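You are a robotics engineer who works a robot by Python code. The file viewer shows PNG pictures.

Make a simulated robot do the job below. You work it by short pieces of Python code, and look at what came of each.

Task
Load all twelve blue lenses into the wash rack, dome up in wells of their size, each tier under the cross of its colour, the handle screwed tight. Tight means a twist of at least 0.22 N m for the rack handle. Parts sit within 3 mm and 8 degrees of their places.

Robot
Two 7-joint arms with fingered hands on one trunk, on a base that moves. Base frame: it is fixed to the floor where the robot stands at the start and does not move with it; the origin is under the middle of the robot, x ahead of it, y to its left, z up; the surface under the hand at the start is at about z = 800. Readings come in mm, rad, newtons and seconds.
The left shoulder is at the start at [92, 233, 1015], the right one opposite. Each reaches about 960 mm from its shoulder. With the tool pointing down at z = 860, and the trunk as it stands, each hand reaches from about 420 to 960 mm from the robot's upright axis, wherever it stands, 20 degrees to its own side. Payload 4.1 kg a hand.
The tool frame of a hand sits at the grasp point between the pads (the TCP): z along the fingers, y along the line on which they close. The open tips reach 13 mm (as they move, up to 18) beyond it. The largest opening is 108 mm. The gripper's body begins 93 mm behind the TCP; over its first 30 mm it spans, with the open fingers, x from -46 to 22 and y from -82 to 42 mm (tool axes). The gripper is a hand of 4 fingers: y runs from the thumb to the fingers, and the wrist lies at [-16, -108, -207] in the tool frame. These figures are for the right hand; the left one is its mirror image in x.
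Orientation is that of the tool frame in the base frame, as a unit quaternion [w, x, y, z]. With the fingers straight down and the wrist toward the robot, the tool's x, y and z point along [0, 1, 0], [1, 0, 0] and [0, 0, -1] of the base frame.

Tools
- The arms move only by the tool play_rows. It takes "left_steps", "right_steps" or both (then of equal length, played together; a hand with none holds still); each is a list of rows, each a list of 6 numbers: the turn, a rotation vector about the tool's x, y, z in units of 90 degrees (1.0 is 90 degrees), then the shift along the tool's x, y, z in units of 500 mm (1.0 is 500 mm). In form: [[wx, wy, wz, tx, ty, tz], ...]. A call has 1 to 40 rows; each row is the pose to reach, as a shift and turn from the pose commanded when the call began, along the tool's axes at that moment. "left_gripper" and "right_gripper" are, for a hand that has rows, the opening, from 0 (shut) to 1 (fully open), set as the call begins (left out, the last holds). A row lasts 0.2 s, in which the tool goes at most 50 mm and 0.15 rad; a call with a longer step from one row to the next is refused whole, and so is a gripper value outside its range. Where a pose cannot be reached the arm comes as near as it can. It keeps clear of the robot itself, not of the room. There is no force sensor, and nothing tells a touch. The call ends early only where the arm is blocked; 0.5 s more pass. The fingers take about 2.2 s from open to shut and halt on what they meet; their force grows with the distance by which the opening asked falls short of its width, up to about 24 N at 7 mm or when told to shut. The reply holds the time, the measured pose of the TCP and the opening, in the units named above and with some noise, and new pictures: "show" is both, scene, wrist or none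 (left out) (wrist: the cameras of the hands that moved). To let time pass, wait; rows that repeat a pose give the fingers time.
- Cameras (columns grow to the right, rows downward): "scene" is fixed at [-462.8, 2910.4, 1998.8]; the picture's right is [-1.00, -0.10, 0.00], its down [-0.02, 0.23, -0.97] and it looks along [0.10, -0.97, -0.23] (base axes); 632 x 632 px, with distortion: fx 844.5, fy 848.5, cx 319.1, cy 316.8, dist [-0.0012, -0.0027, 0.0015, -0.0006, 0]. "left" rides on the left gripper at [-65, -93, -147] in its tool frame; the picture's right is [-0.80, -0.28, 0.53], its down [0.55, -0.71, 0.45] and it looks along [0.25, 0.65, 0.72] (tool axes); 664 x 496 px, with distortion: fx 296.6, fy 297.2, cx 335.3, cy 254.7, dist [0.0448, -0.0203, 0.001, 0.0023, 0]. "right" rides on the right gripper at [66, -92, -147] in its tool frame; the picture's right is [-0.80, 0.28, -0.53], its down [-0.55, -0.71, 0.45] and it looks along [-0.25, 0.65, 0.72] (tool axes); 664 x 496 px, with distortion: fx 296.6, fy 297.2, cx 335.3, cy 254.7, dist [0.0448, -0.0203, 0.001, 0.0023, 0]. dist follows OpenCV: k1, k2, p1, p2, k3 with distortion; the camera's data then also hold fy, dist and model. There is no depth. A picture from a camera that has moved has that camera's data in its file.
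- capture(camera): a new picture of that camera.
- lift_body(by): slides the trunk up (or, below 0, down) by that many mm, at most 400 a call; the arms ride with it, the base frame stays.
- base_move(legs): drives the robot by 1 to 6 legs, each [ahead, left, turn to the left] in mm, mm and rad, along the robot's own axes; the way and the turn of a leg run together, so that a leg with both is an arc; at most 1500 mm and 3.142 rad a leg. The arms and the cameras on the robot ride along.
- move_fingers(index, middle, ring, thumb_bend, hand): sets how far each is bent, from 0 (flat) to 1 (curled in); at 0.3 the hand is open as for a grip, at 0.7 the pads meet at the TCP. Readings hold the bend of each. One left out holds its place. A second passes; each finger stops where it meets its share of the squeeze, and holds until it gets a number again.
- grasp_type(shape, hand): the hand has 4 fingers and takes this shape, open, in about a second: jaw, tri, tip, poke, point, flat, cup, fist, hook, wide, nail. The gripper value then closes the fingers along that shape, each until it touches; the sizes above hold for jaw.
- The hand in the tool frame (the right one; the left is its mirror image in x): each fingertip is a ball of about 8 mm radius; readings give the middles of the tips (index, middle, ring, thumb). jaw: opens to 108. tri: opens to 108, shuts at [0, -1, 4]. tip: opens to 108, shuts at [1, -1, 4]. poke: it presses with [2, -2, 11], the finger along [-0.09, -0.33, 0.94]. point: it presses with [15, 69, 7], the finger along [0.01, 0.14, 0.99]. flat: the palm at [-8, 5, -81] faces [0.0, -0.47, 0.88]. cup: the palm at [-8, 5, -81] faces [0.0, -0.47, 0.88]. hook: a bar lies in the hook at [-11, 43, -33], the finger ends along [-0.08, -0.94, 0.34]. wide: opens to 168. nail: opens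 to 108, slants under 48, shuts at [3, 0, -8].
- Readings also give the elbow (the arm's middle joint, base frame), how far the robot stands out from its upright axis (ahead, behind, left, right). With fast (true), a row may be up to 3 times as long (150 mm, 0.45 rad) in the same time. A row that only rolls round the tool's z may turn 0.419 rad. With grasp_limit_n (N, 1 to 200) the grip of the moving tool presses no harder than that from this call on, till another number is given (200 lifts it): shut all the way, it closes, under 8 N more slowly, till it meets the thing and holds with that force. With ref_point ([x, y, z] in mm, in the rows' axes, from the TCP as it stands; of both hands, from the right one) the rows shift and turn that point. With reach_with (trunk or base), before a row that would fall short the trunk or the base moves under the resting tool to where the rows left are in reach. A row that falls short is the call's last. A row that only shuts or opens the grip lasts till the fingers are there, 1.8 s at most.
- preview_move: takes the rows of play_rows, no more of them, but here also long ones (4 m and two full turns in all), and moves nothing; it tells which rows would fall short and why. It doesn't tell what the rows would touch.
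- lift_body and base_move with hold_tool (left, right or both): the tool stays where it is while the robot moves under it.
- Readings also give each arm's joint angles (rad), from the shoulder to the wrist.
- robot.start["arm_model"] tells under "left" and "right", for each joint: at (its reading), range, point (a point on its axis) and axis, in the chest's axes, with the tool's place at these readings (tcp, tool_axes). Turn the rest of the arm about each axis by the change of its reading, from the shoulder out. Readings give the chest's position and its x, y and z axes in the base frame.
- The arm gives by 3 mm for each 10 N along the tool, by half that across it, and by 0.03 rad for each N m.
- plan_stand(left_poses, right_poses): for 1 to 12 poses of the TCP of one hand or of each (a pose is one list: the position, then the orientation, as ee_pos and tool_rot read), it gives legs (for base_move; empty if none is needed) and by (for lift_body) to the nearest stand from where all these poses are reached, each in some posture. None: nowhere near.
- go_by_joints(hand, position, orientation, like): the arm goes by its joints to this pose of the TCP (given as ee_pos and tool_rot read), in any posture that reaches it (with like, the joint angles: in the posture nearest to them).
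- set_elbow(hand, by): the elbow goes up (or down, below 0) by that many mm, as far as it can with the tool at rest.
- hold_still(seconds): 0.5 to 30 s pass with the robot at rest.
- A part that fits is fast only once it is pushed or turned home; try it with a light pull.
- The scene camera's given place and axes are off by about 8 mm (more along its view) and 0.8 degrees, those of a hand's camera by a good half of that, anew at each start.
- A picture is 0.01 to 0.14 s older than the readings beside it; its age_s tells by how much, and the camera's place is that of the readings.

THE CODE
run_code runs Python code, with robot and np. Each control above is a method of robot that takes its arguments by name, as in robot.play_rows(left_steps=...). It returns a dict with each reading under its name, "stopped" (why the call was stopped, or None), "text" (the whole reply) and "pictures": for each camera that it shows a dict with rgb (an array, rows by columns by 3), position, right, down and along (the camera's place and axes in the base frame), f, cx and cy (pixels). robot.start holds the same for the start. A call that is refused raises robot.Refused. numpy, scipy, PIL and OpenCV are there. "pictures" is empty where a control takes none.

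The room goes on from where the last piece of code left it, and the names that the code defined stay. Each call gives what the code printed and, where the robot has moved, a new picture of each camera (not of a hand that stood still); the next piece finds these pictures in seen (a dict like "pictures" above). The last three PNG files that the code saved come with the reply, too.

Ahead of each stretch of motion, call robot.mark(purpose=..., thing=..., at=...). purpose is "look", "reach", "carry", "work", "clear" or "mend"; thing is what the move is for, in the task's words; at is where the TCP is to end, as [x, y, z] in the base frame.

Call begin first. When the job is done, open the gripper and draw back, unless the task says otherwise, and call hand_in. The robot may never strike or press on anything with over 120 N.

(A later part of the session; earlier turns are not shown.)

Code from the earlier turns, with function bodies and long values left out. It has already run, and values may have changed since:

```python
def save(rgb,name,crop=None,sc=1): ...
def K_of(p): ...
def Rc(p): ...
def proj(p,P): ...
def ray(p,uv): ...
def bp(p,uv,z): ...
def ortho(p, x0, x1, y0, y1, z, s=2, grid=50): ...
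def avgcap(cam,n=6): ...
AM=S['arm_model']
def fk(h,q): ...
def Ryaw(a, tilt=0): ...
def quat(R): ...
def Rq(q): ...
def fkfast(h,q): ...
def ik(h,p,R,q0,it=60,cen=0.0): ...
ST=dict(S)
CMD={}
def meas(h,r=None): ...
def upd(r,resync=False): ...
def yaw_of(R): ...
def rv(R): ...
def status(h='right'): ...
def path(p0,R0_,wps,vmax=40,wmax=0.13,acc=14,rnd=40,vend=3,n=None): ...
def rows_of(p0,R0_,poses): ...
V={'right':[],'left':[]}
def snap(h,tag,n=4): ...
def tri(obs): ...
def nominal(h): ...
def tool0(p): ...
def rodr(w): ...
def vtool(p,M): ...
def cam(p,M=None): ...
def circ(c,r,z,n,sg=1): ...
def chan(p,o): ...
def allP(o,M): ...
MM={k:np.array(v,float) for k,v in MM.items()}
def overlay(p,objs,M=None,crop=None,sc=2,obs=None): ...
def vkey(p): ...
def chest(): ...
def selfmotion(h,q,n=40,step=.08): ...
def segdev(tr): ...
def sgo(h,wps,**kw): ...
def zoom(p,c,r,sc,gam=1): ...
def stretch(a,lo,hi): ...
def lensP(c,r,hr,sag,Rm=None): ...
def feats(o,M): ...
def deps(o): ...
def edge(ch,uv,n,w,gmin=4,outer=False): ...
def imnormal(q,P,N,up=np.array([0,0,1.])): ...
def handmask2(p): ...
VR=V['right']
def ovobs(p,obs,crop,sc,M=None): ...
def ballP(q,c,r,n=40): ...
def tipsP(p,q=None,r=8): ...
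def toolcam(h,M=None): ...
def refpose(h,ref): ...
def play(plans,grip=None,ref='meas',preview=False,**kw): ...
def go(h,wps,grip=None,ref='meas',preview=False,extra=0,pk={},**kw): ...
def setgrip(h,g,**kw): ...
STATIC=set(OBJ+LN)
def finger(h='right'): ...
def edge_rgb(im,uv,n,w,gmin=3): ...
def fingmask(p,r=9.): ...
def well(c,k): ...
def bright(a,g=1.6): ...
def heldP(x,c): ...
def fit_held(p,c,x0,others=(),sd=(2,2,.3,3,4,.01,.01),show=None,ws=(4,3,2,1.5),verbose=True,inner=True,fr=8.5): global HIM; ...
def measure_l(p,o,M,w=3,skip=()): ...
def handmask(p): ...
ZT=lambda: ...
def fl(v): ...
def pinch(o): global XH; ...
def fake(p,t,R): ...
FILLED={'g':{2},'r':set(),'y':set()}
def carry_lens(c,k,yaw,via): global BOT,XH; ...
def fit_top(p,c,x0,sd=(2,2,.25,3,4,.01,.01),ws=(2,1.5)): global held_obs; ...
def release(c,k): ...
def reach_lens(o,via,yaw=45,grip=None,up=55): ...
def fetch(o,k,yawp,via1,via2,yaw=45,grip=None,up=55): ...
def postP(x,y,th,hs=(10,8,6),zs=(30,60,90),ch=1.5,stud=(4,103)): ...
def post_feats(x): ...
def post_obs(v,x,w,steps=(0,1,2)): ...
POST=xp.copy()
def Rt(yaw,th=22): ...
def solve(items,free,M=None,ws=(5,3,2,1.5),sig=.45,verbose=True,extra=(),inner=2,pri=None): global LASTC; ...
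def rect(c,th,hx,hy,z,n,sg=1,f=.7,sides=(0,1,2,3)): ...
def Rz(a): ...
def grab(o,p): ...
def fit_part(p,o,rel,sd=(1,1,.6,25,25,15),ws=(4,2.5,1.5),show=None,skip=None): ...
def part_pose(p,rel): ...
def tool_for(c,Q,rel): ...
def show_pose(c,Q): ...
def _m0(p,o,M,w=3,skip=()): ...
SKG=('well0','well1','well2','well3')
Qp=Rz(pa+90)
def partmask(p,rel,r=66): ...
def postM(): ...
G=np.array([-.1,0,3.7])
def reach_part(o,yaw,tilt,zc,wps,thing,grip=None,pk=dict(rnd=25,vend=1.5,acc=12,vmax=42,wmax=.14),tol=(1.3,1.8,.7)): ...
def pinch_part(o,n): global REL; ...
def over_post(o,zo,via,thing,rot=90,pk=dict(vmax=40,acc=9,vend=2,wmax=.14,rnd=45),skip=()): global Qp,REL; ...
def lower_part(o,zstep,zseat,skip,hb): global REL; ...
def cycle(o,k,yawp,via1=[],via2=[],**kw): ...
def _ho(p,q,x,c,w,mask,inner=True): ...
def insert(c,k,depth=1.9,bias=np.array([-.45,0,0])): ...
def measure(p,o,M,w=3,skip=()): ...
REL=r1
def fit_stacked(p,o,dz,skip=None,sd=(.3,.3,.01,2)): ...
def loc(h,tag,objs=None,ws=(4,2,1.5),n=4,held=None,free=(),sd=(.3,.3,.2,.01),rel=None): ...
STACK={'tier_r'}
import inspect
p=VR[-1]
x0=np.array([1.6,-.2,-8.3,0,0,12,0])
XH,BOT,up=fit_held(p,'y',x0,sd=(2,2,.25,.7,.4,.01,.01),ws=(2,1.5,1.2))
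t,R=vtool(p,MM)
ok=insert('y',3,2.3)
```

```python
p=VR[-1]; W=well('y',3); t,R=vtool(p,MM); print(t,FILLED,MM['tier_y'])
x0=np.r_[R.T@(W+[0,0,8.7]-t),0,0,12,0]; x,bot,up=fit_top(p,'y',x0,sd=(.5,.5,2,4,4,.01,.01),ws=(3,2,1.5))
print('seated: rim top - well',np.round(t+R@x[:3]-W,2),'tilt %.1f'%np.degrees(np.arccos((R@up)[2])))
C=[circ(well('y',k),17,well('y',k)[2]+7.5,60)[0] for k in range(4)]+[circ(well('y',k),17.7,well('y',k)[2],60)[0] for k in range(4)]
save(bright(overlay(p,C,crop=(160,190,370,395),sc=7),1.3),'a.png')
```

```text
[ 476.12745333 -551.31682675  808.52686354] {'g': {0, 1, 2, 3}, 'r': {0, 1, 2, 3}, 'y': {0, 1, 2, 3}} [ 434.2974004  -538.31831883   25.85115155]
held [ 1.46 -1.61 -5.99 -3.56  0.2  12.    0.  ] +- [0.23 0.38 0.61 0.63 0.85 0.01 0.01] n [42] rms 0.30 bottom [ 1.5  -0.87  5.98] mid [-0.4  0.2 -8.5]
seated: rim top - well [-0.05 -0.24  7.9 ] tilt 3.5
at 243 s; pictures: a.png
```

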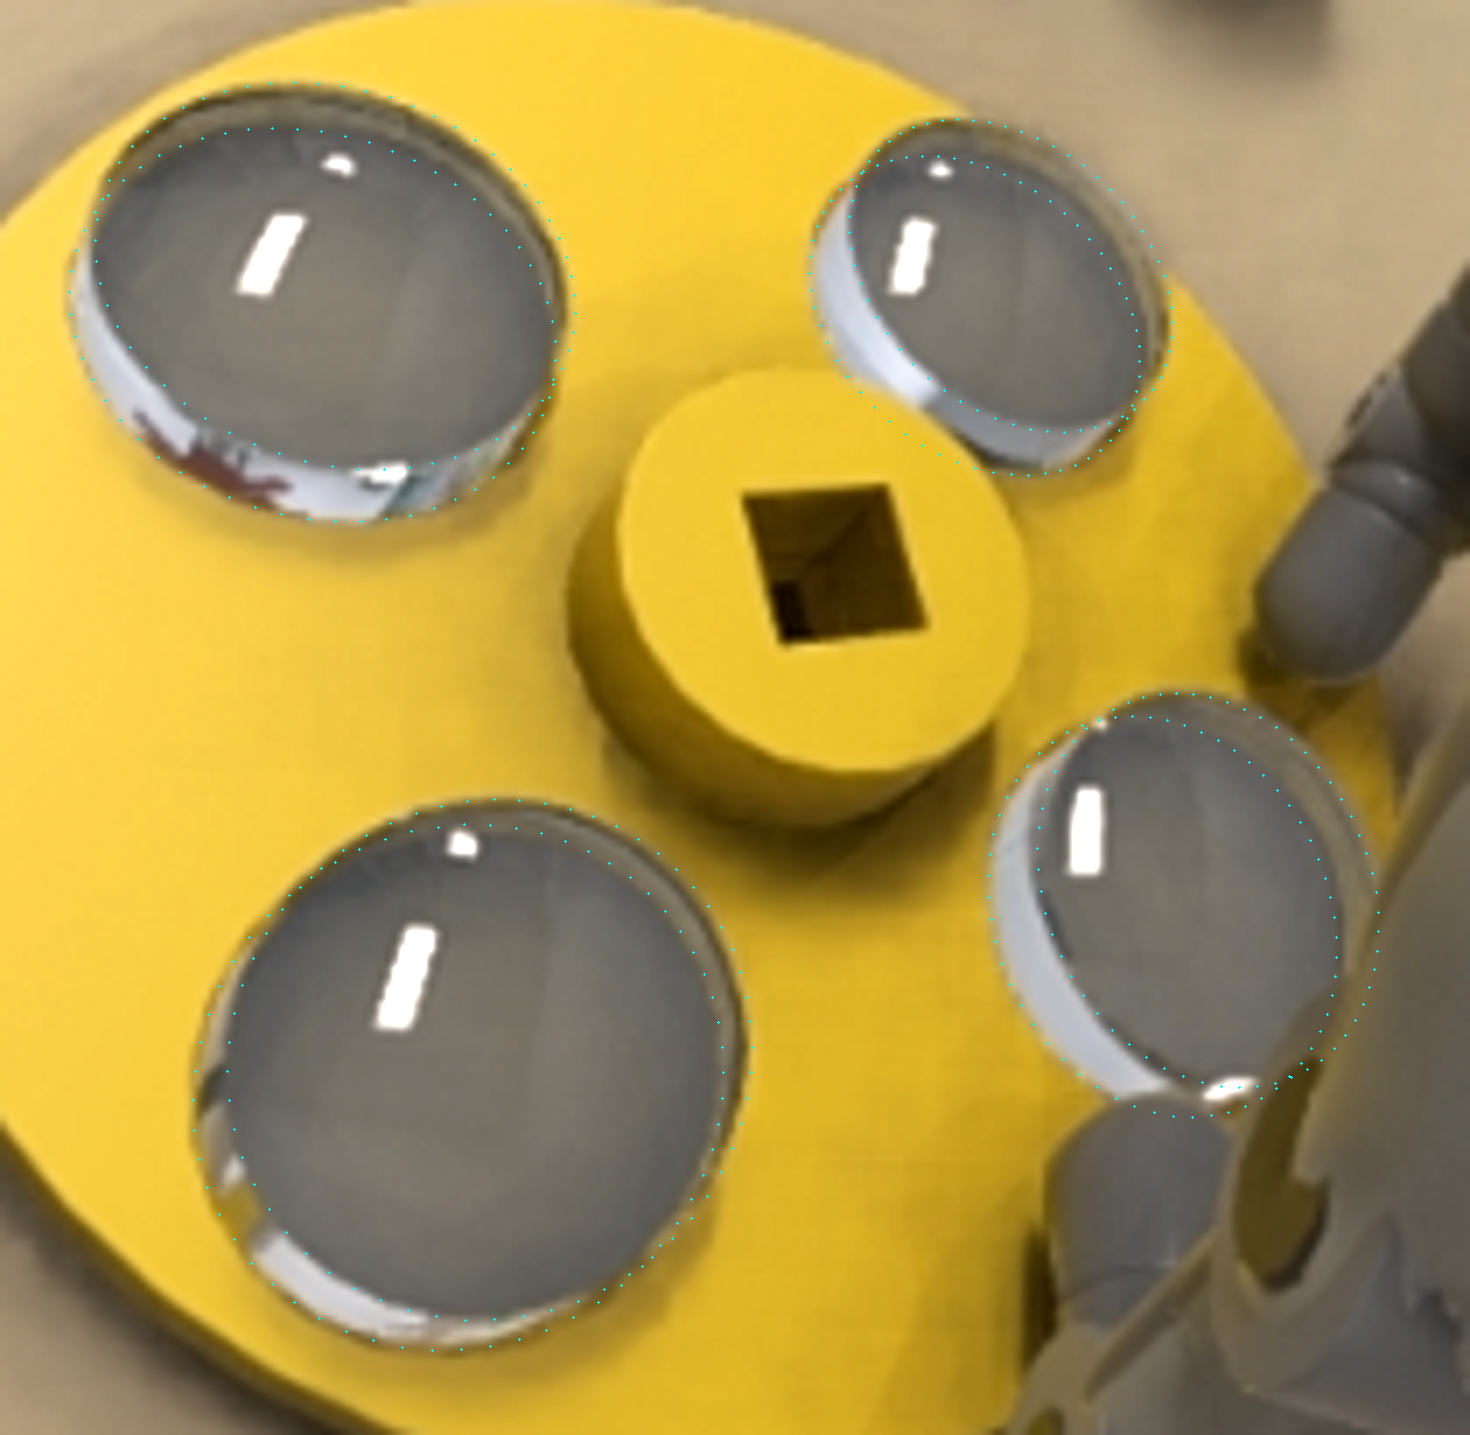

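```python
x,y,th=MM['tier_y'][:3]; yaw=th+90; Rg=Rt(yaw,10); tg=np.array([x,y,816.6])-Rg@G; pc,Rc_=CMD['right']
robot.mark(purpose='reach',thing='yellow tier',at=fl(tg))
sgo('right',[(pc+[0,0,45],Rc_),(tg+[0,0,72],Rg)],ref='cmd',pk=dict(rnd=30,vend=2,acc=12,vmax=40,wmax=.14))
upd(robot.grasp_type(shape='tip',hand='right')); finger()
p=reach_part('tier_y',yaw,10,816.6,[],'yellow tier',grip=.44,pk=dict(vend=1.5,acc=5,vmax=12)); finger()
save(overlay(p,tipsP(p),crop=(200,200,460,460),sc=5),'a.png')
```

```text
tips [[-0.1, 59.5, 3.1], [-8.7, -3.6, -50.3], [-26.0, -7.2, -60.3], [-6.6, -60.2, 2.3]] w 99.9 bend [0.31, 0.93, 0.95, 0.32]
pregrip vis [ 435.43 -538.37  820.52] yaw 115.93 z [-0.1603 -0.0739] d [-0.1  0.2 -0.3  0.1  0.1  0. ] +- [0.22 0.3  0.14] n 160 vis-cmd [ 0.65 -0.29 -0.04] [ 0.06  0.08 -0.08]
err [0.35 0.58 0.26] elbow [204.8, -712.6, 1076.5]
tips [[0.4, 31.8, 4.9], [-8.7, -3.6, -50.3], [-27.1, -7.2, -60.0], [-3.4, -31.9, 2.5]] w 47.2 bend [0.52, 0.93, 0.95, 0.53]
at 248 s; pictures: scene, right, a.png
```

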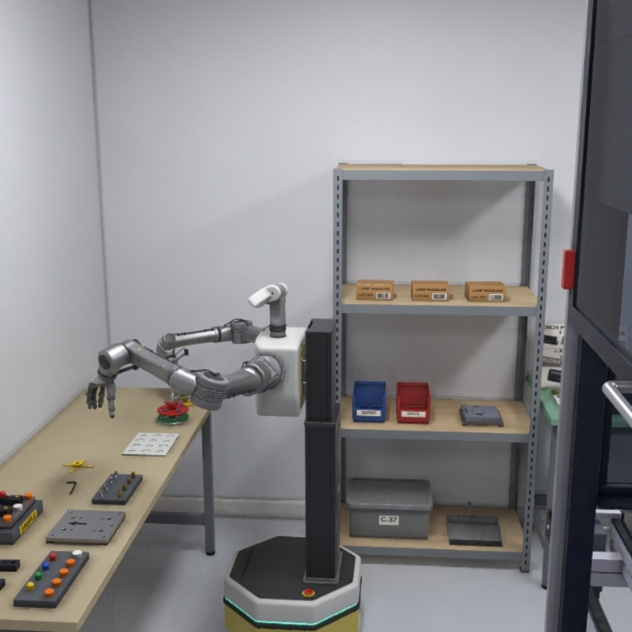

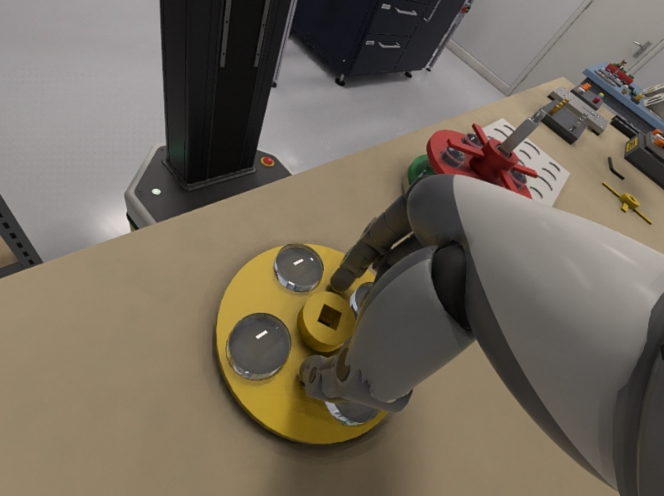

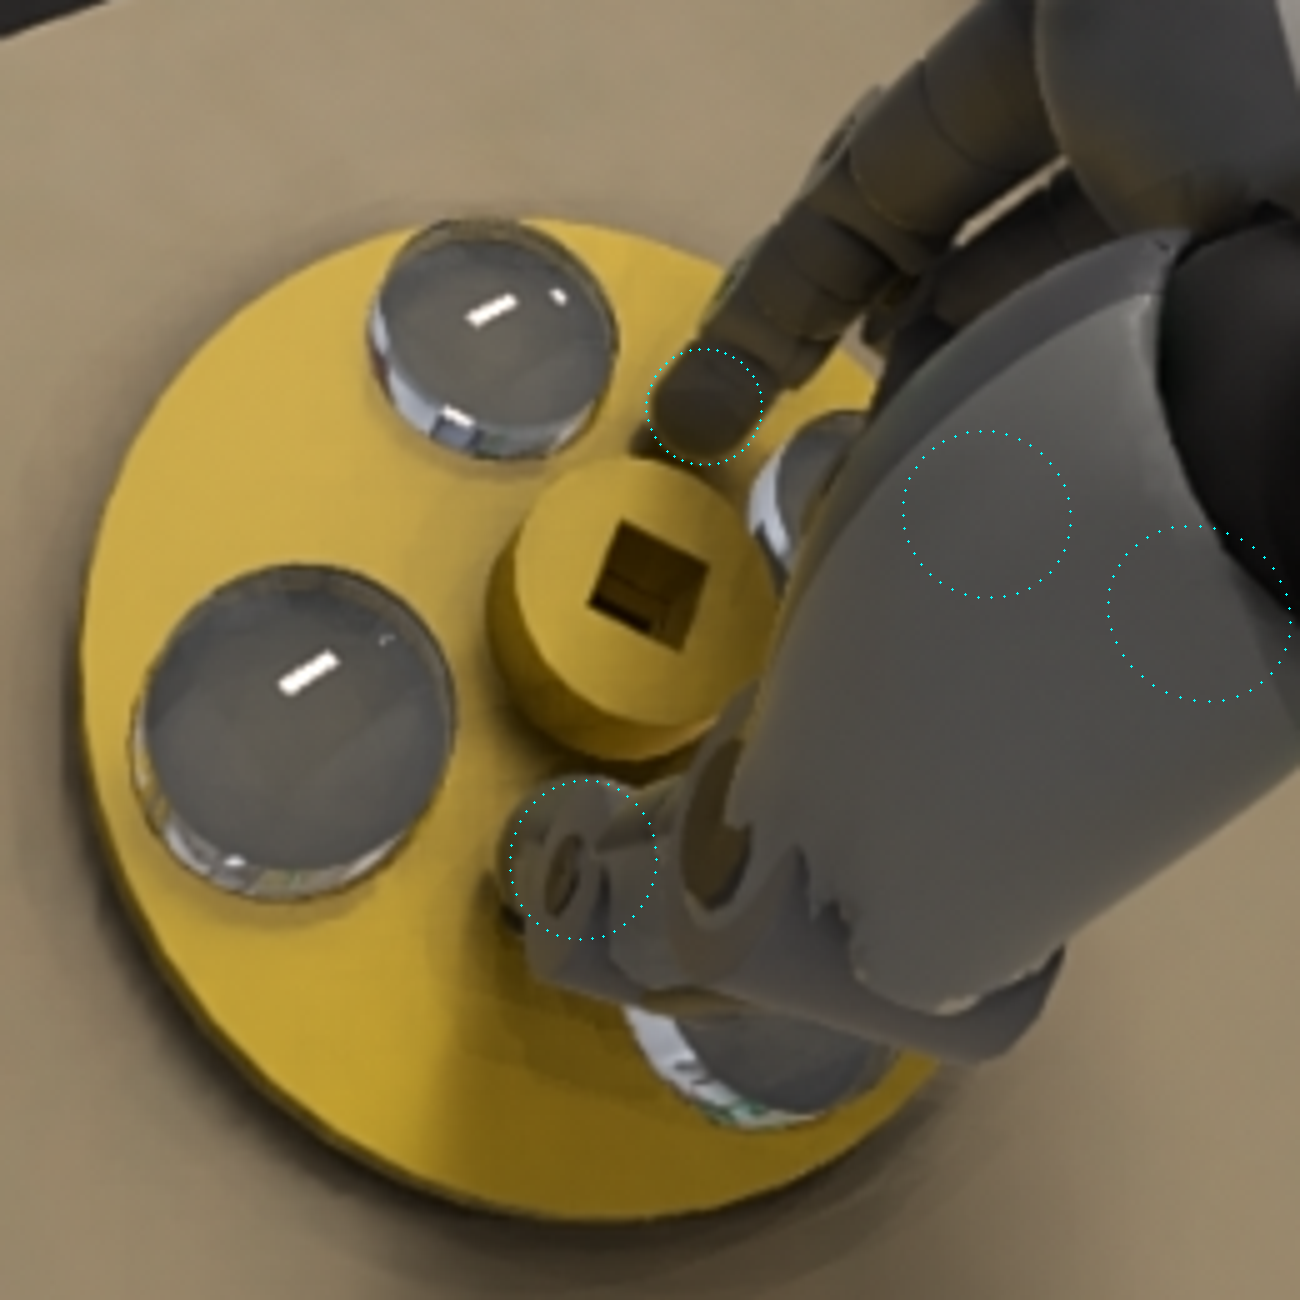

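```python
MASKR=66
p=pinch_part('tier_y',16); show_pose(*part_pose(p,REL)); print(STATIC,STACK)
```

```text
tips [[1.7, 21.6, 4.2], [-8.2, -4.5, -57.9], [-26.8, -8.4, -66.3], [-0.7, -24.0, 4.0]] w 29.9 bend [0.59, 0.97, 0.99, 0.59]
pinch vis [ 435.41 -537.86  820.37] yaw 115.97 z [-0.1594 -0.0741] d [ 0.3  0.4 -0.3 -1.   0.4 -0.6] +- [0.24 0.34 0.14] n 162 vis-cmd [ 0.62  0.22 -0.2 ] [ 0.49 -0.94 -0.42]
tips z [816.6, 816.2]
part in hand: shift [ 0.11  0.41 -0.52] turn deg [-0.23 -0.05  0.19] +- [0.07 0.09 0.16] [0.19 0.21 0.18] n 68 rms 0.25
part at [ 434.91 -539.59  817.92] angle 25.16 tilt [ 0.14 -0.19]
{'cros_y', 'tray'} {'tier_r'}
at 250 s; pictures: scene, right, a.png
```

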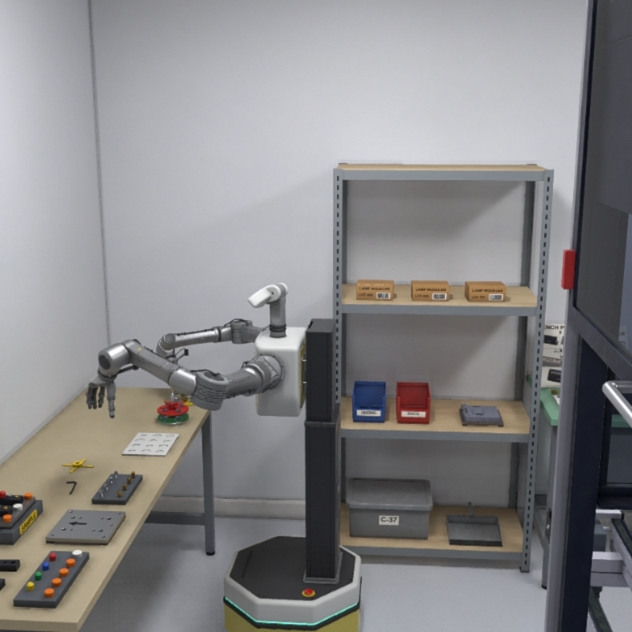

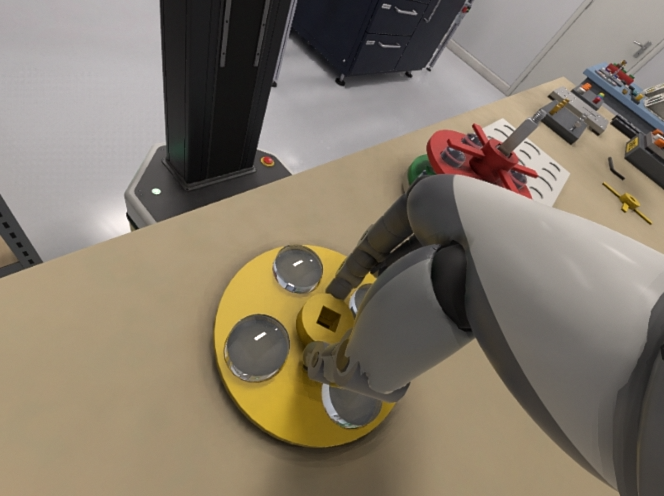

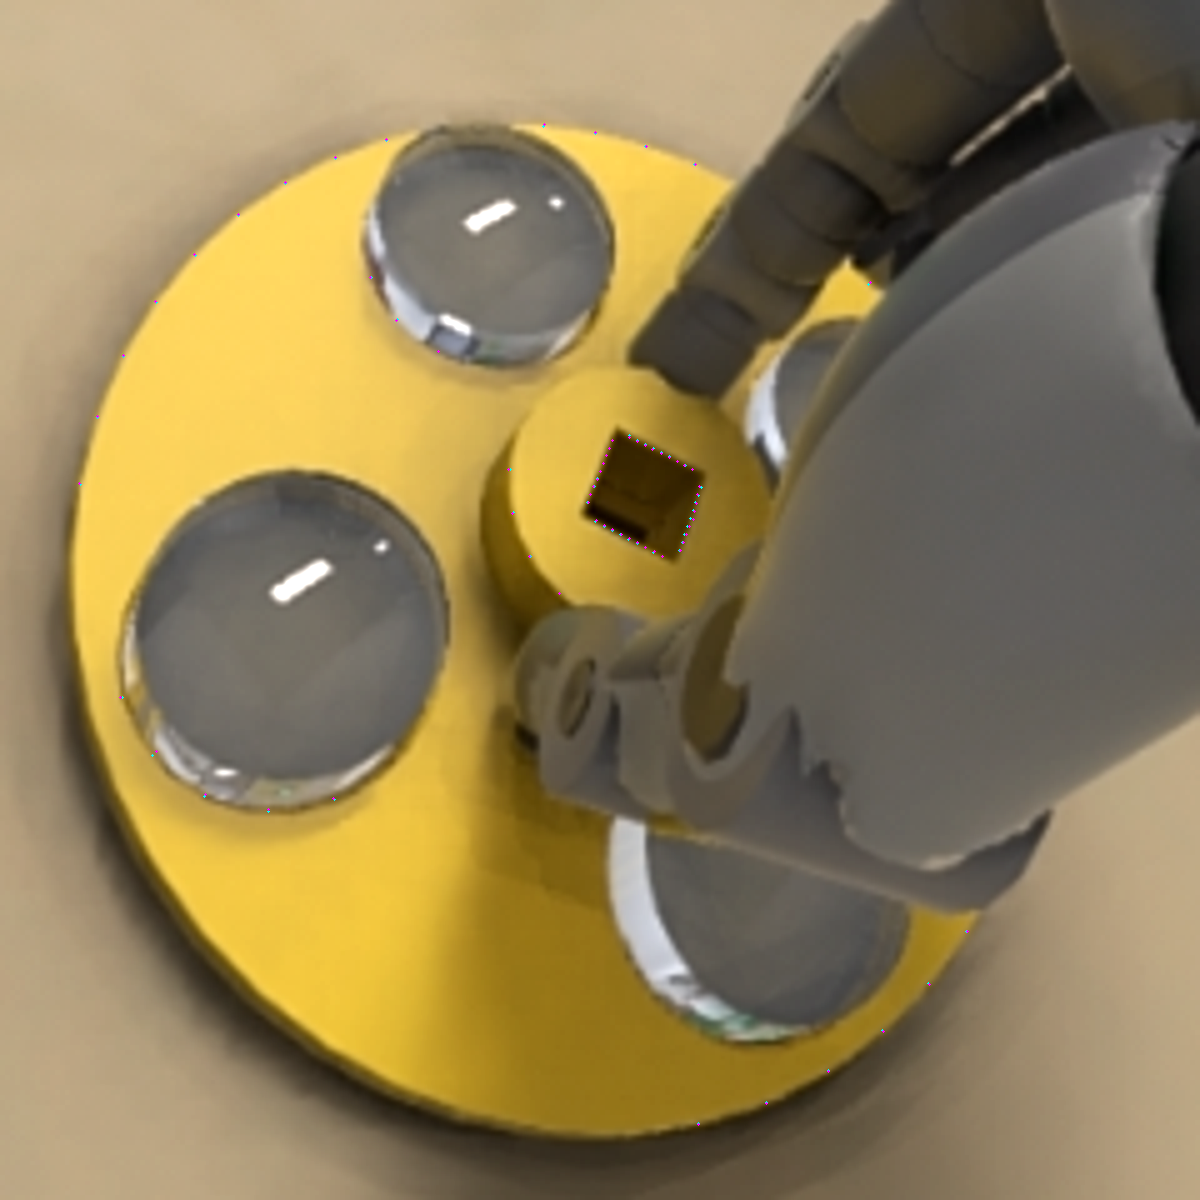

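```python
pc,Rc_=CMD['right']
via=[(pc+[-3,55,152],Rz(-8)@Rc_)]
p=over_post('tier_y',944,via,'yellow tier onto the rack',rot=0,pk=dict(vmax=34,acc=7,vend=2,wmax=.12,rnd=50),skip=SKG)
```

```text
tips [[1.7, 21.6, 4.2], [-8.7, -2.7, -63.2], [-26.7, -4.2, -71.6], [-0.7, -24.0, 4.0]] w 29.8 bend [0.6, 1.0, 1.0, 0.58]
elbow [263.3, -671.1, 1123.9] [ 1.17  1.12 -0.92  2.05  2.06 -1.23 -0.48]
overpost vis [ 423.84 -301.34  946.85] yaw 94.50 z [-0.1765 -0.0164] d [-0.4 -0.1 -0.1 -0.2  0.1  0.2] +- [0.26 0.45 0.36] n 19 vis-cmd [-0.06 -0.12  0.4 ]
part in hand: shift [-0.07 -0.14  0.6 ] turn deg [0.14 0.8  0.2 ] +- [0.07 0.1  0.19] [0.32 0.27 0.2 ] n 75 rms 0.47
part at [ 422.84 -302.64  943.79] angle 3.49 tilt [-0.69  0.2 ]
at 255 s; pictures: scene, right, a.png
```

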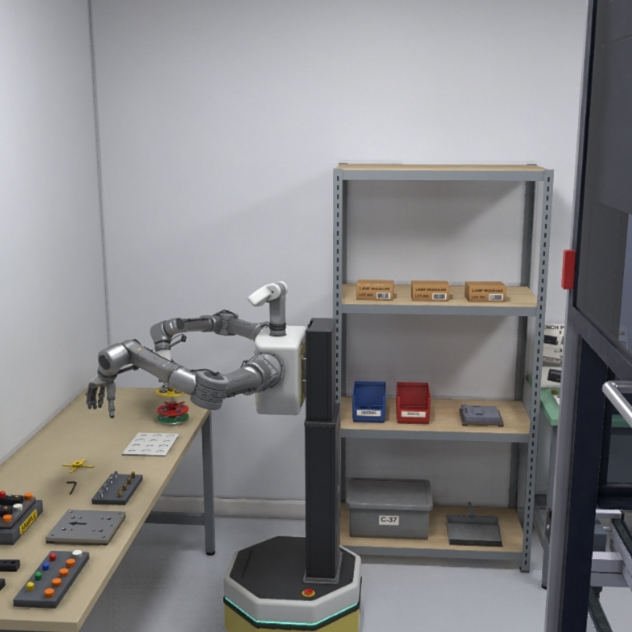

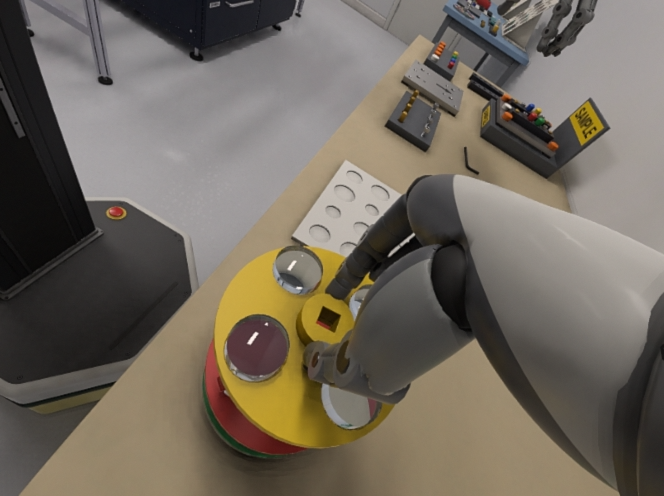

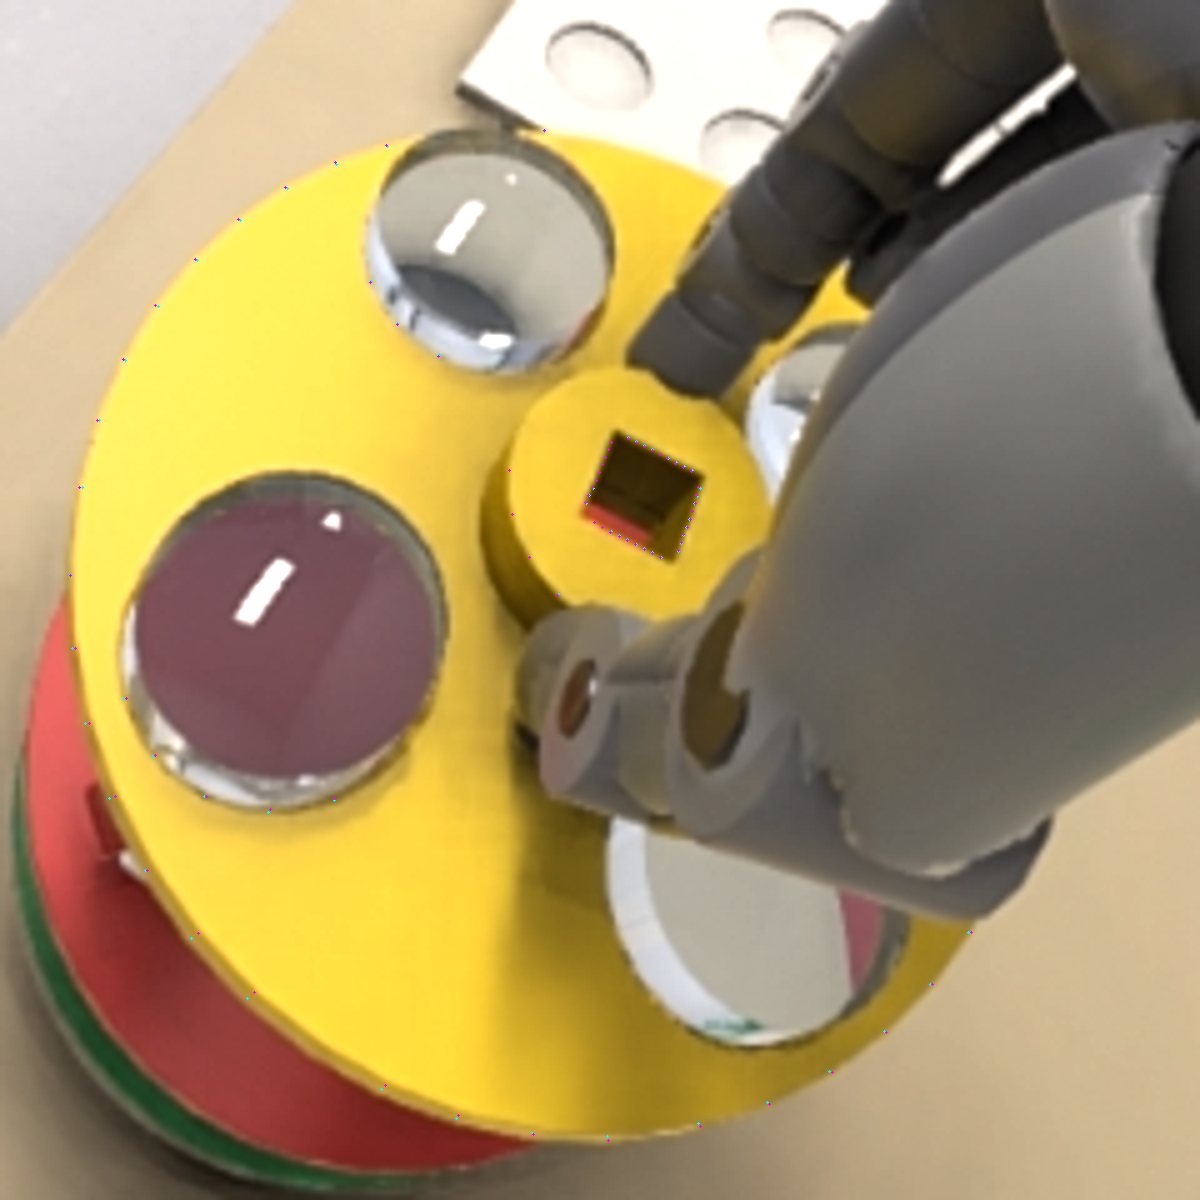

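```python
px,py,pa=POST[:3]
C=[circ(np.array([px,py,0]),63.5,z,180)[0] for z in (806.6+45.15,806.6+12.2,)]
a=bright(overlay(p,C,crop=(190,320,320,470),sc=5),1.2)
b=bright(ovobs(p,p['obs'],(280,140,430,290),5),1.0)
save(np.hstack([a,b]),'a.png'); print([(o[1],len(o[2])) for o in p['obs']])
```

```text
[('tray', 19)]
at 255 s; pictures: a.png
```

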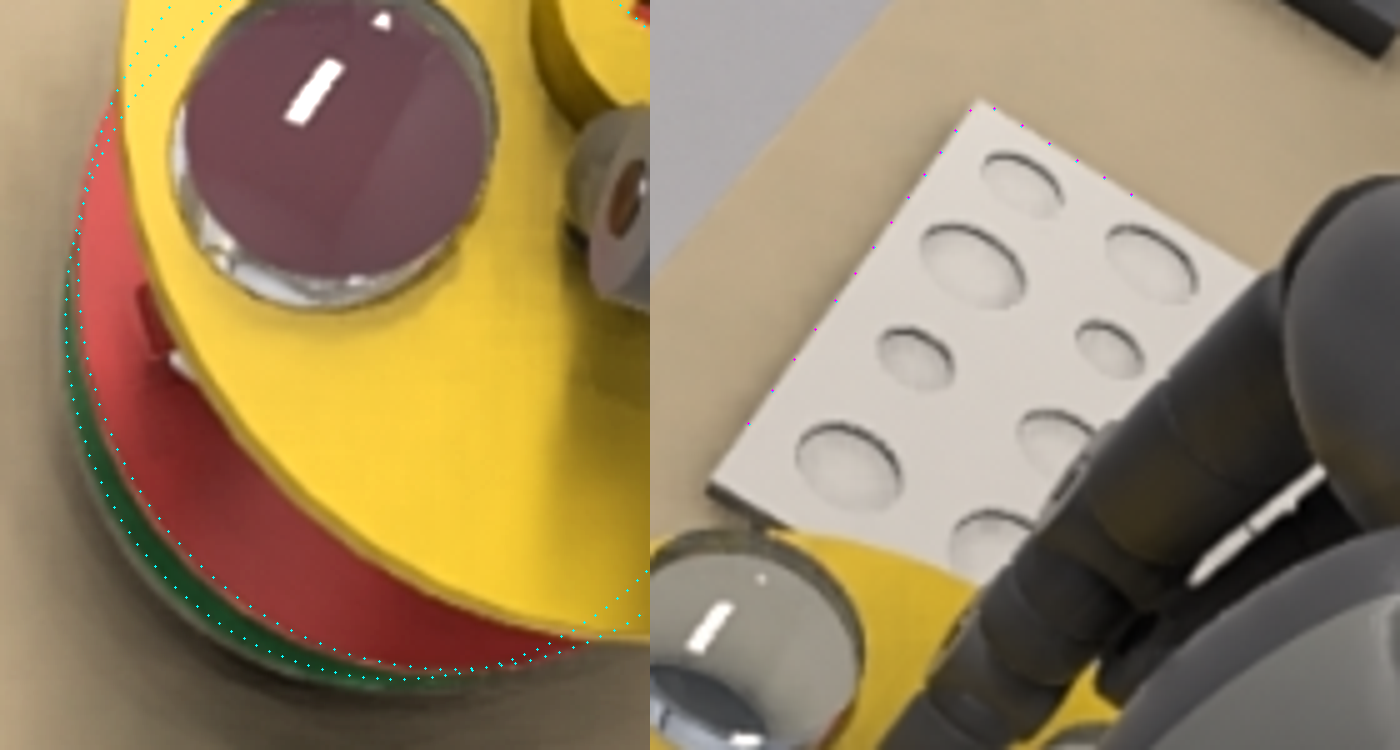

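```python
robot.mark(purpose='carry',thing='yellow tier onto the rack',at=fl(tool_for(np.array([px,py,878.3+17.2]),Qp,REL)[0]))
e=lower_part('tier_y',910.7,878.3,SKG,17.2); print(e)
```

```text
onpost vis [ 422.84 -300.35  933.79] yaw 94.48 z [-0.1878 -0.0106] d [ 0.5  0.2  0.2  0.3 -0.1 -0.3] +- [0.25 0.46 0.36] n 20 vis-cmd [-1.1   0.87  0.24]
part in hand: shift [ 0.12 -0.4  -0.33] turn deg [ 0.47  0.3  -0.35] +- [0.13 0.11 0.27] [0.34 0.37 0.2 ] n 39 rms 0.58
part at [ 421.67 -301.27  931.06] angle 3.82 tilt [-0.36  0.32]
offset [ 1.14 -1.39  0.  ] -0.2
tips [[1.7, 21.6, 4.2], [-8.7, -2.7, -63.2], [-26.7, -4.2, -71.6], [0.0, -22.9, 3.2]] w 29.2 bend [0.59, 1.0, 1.0, 0.58]
seat vis [ 425.1  -302.16  898.68] yaw 94.57 z [-0.1892 -0.0085] d [ 0.5 -0.2 -0.4 -0.5 -0.1 -0.6] +- [0.24 0.39 0.33] n 28 vis-cmd [-0.04  0.46  1.2 ]
part in hand: shift [ 0.36 -0.16  0.06] turn deg [ 0.09 -0.17  0.18] +- [0.14 0.1  0.27] [0.26 0.37 0.21] n 42 rms 0.52
part at [ 423.55 -302.94  895.9 ] angle 3.73 tilt [-0.11  0.28]
underside 878.7 want 878.3
0.3963785609224715
at 258 s; pictures: scene, right, a.png
```

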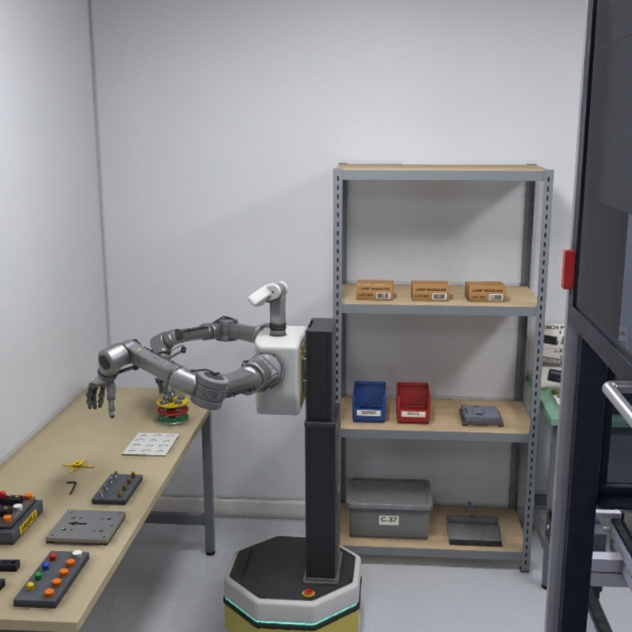

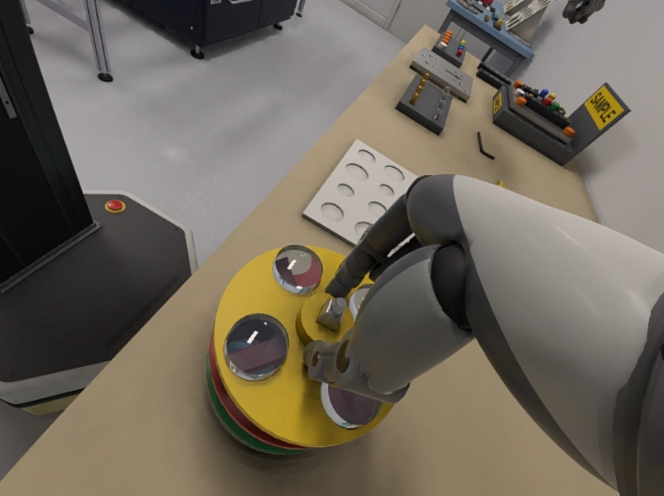

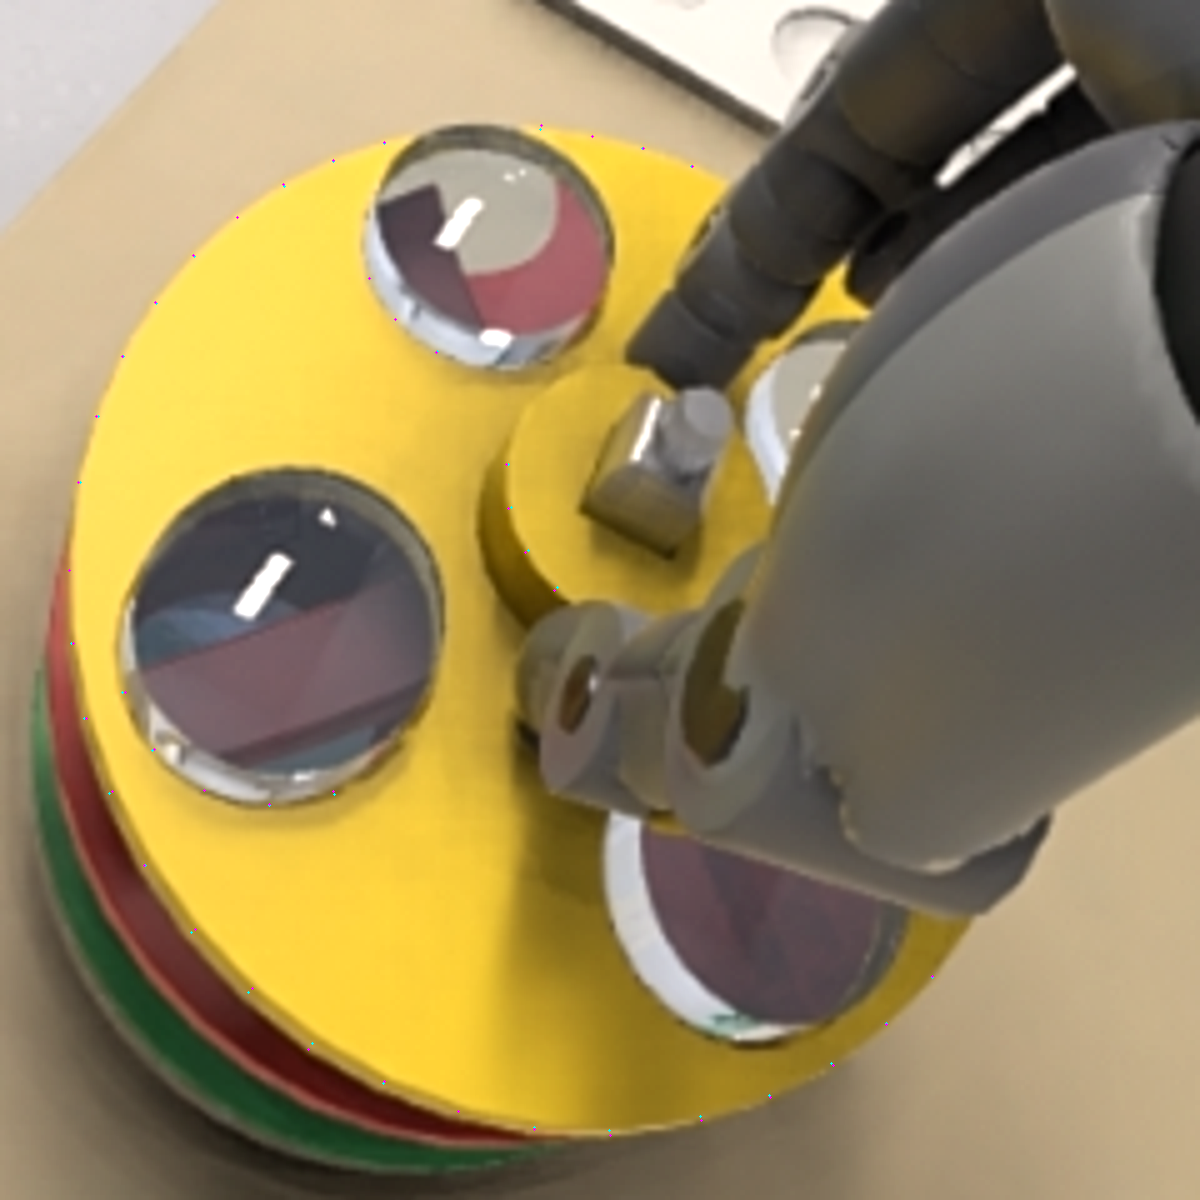

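```python
robot.mark(purpose='clear',thing='yellow tier',at=fl(CMD['right'][0]+[0,0,60]))
setgrip('right',.44); finger()
p=loc('right','rel',rel=REL); fit_stacked(p,'tier_y',78.); STACK={'tier_y'}
print(MM.keys().__len__(),[k for k in MM if not k.startswith('v_')])
```

```text
tips [[0.0, 32.3, 3.6], [-8.4, -3.8, -51.9], [-27.3, -6.8, -59.7], [-2.7, -35.1, 2.6]] w 51.9 bend [0.52, 0.93, 0.95, 0.5]
rel vis [ 425.11 -302.42  898.3 ] yaw 94.54 z [-0.1875 -0.0096] d [ 0.3 -0.2 -0.5 -0.9  0.1 -0.3] +- [0.24 0.39 0.33] n 28 vis-cmd [-0.02  0.2   0.81]
tier_y [ 423.3  -303.09    3.63   78.12] +- [0.08 0.12 0.01 0.21] (20, np.float64(0.26277401888693686))
151 ['z0', 'mount_right', 'mount_left', 'T', 'Wg', 'Wr', 'Wy', 'X', 'tier_g', 'tier_r', 'tier_y', 'cros_g', 'cros_r', 'cros_y', 'tray', 'base', 'bias', 'Lr', 'Lg', 'Ly', 'lens_g00', 'lens_y01', 'lens_r02', 'lens_g03', 'lens_y10', 'lens_r11', 'lens_g12', 'lens_y13', 'lens_r20', 'lens_g21', 'lens_y22', 'lens_r23']
at 260 s; pictures: scene, right
```

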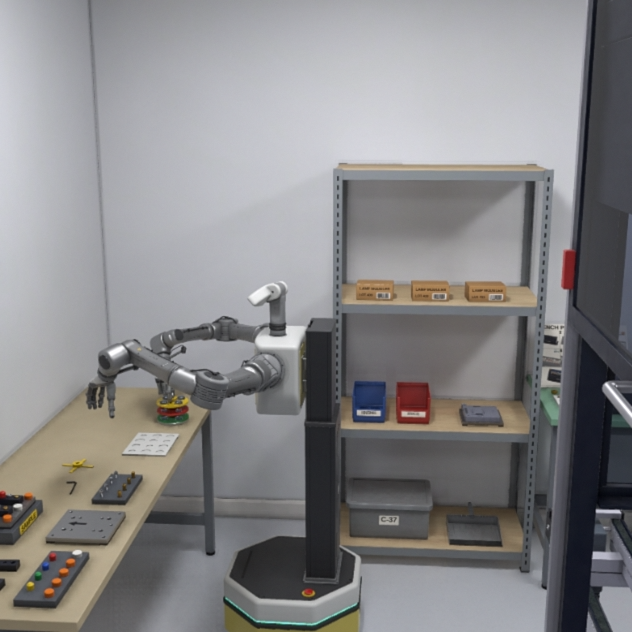

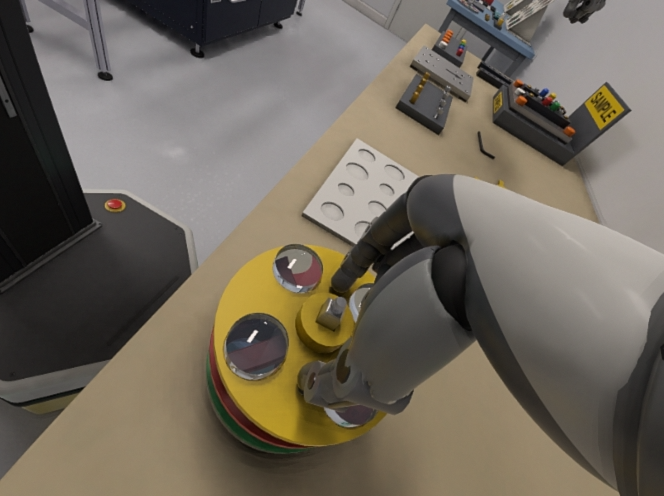

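```python
print(MM['mount_left'],MM['mount_right'],[(q['tag'],np.round(q['tool'][0])) for q in V['left']])
status('left'); status('right'); print(chest(), ST['left_elbow'],ST['right_elbow'])
x,y,th=MM['cros_y'][:3]; print(x,y,th)
for yaw in (th,th+90):
    Rg=Rt(yaw,10); q,e,m,pts=ik('right',np.array([x,y,814.]),Rg,ST['right_joint angles']); print('R',yaw,np.round(q,2),round(e,4),round(m,2))
for yaw in (th,th-90):
    Rg=Rt(yaw,-10); q,e,m,pts=ik('left',np.array([x,y,814.]),Rg,ST['left_joint angles']); print('L',yaw,np.round(q,2),round(e,4),round(m,2))
for yaw in (3.6,3.6-90):
    Rg=Rt(yaw,-10); q,e,m,pts=ik('left',np.array([px,py,915.]),Rg,ST['left_joint angles']); print('Lpost',yaw,np.round(q,2),round(e,4),round(m,2))
print(AM['left']['RG'].T)
```

```text
[ 1.02104423  2.17924807 -0.24104397 -3.31617588 -3.96342754  3.84259606] [-2.24665556  0.74792755 -2.16065533 -2.23545681 -2.48798565 -7.9073698 ] [('start', array([ 623.,   19., 1063.])), ('lift', array([ 623.,   18., 1193.])), ('base', array([ 534., -141., 1192.])), ('park', array([ 490.,  289., 1052.])), ('park2', array([ 490.,  289., 1052.])), ('park3', array([ 490.,  289., 1053.])), ('p4', array([ 490.,  289., 1053.])), ('p5', array([ 492.,  290., 1052.])), ('p6', array([ 492.,  290., 1052.]))]
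left t 260.1 pos [ 490.6  289.6 1051.8] yaw -45.1 z-axis [ 0.  0. -1.] meas-cmd [ 0.6 -0.4  1.8] [-0.    -0.    -0.001] grip 107.6 q [ 0.78  1.64 -0.44  1.86  1.96 -1.19 -0.29]
right t 260.1 pos [ 424.4 -303.   899.1] yaw 94.6 z-axis [-0.189 -0.008 -0.982] meas-cmd [-0.7 -0.4  1.6] [0.004 0.003 0.003] grip 51.9 q [ 1.09  1.09 -0.95  2.03  1.99 -1.2  -0.52]
(array([ -84.7, -153.2, 1121. ]), array([[ 1.    ,  0.0084,  0.0035],
       [-0.0084,  1.    ,  0.0009],
       [-0.0035, -0.0009,  1.    ]])) [94.3, 451.9, 1185.9] [261.9, -669.6, 1095.9]
641.6339098644852 183.35065596589178 40.40348677047018
R 40.40348677047018 [ 2.77  0.38 -0.89  0.18  1.52 -1.9   0.22] 1.3637 0.11
R 130.40348677047018 [ 2.54  0.44  0.36  0.12  1.52 -2.   -0.58] 1.5355 0.01
L 40.40348677047018 [ 2.82  0.6  -1.68  0.43  1.56 -1.95  0.91] 1.0685 0.06
L -49.59651322952982 [ 2.84  0.65 -1.    0.03  1.49 -1.99 -0.27] 1.2291 0.0
Lpost 3.6 [ 2.97  0.19 -1.25  0.09  1.52 -1.98  0.82] 1.5252 0.0
Lpost -86.4 [ 2.75  0.43 -0.26  0.45  1.57 -2.01  0.15] 1.6001 0.0
[[-1.15192 -0.40143 -2.56563  0.03491 -2.86234 -2.00713 -3.00197]
 [ 2.96706  2.56563  2.56563  2.51327  2.86234  2.00713  3.00197]]
at 260 s; pictures: none, as the robot has not moved
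```

```python
cp,cR=chest()
def ikw(h,p,R,q0=None):
    cp,cR=chest(); q,e,m,pts=ik(h,cR.T@(np.array(p,float)-cp),cR.T@R,ST[h+'_joint angles'] if q0 is None else q0); return q,e,m,pts@cR.T+cp
for yaw in (th,th+90):
    q,e,m,pts=ikw('right',[x,y,814.],Rt(yaw,10)); print('R',yaw,np.round(q,2),round(e,4),round(m,2))
for yaw in (th,th-90):
    q,e,m,pts=ikw('left',[x,y,814.],Rt(yaw,-10)); print('L',yaw,np.round(q,2),round(e,4),round(m,2))
for yaw in (3.6,3.6-90):
    q,e,m,pts=ikw('left',[px,py,915.],Rt(yaw,-10)); print('Lpost',yaw,np.round(q,2),round(e,4),round(m,2))
pc,Rc_=CMD['right']
print(go('right',[(pc+[0,0,60],Rc_),([x,y,900],Rt(th,10)),([x,y,814],Rt(th,10))],ref='cmd',preview=True))
print(go('left',[([x,y,900],Rt(th-90,-10)),([x,y,814],Rt(th-90,-10))],ref='cmd',preview=True))
```

```text
R 40.40348677047018 [ 1.56 -0.4  -1.37  0.13  1.7  -0.74  0.11] 0.185 0.0
R 130.40348677047018 [ 1.4  -0.2  -0.87  0.58  1.56 -1.54 -1.23] 0.6463 0.2
L 40.40348677047018 [ 0.89  1.02 -1.05  1.75  0.61 -1.35  1.76] 0.0001 0.66
L -49.59651322952982 [ 0.91  0.95 -0.71  1.26  1.68 -1.17 -0.51] 0.0001 0.83
Lpost 3.6 [ 1.66  0.39 -1.56  2.12  0.89 -1.53  2.28] 0.0002 0.4
Lpost -86.4 [ 1.29  0.45 -1.06  1.85  1.5  -1.13  0.13] 0.0 0.67
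right hand would fall short: row 16, 17, 18, 19, 20 (row 16: the arm is stretched; short by 22.0 mm and 0.035 rad; no clear posture reaches the last pose from here; it does with the base 71.0 mm ahead and 71.0 to the left; with reach_with the robot looks for a place from which the rows are in reach)
right fingertips at the last pose, as now bent (base frame): [[665.0, 205.0, 810.0], [650.0, 167.0, 864.0], [660.0, 151.0, 869.0], [616.0, 159.0, 811.0]]
every row is in reach
left fingertips at the last pose, as now bent (base frame): [[674.0, 131.0, 813.0], [689.0, 143.0, 810.0], [703.0, 155.0, 811.0], [607.0, 235.0, 812.0]]
at 260 s; pictures: scene
```

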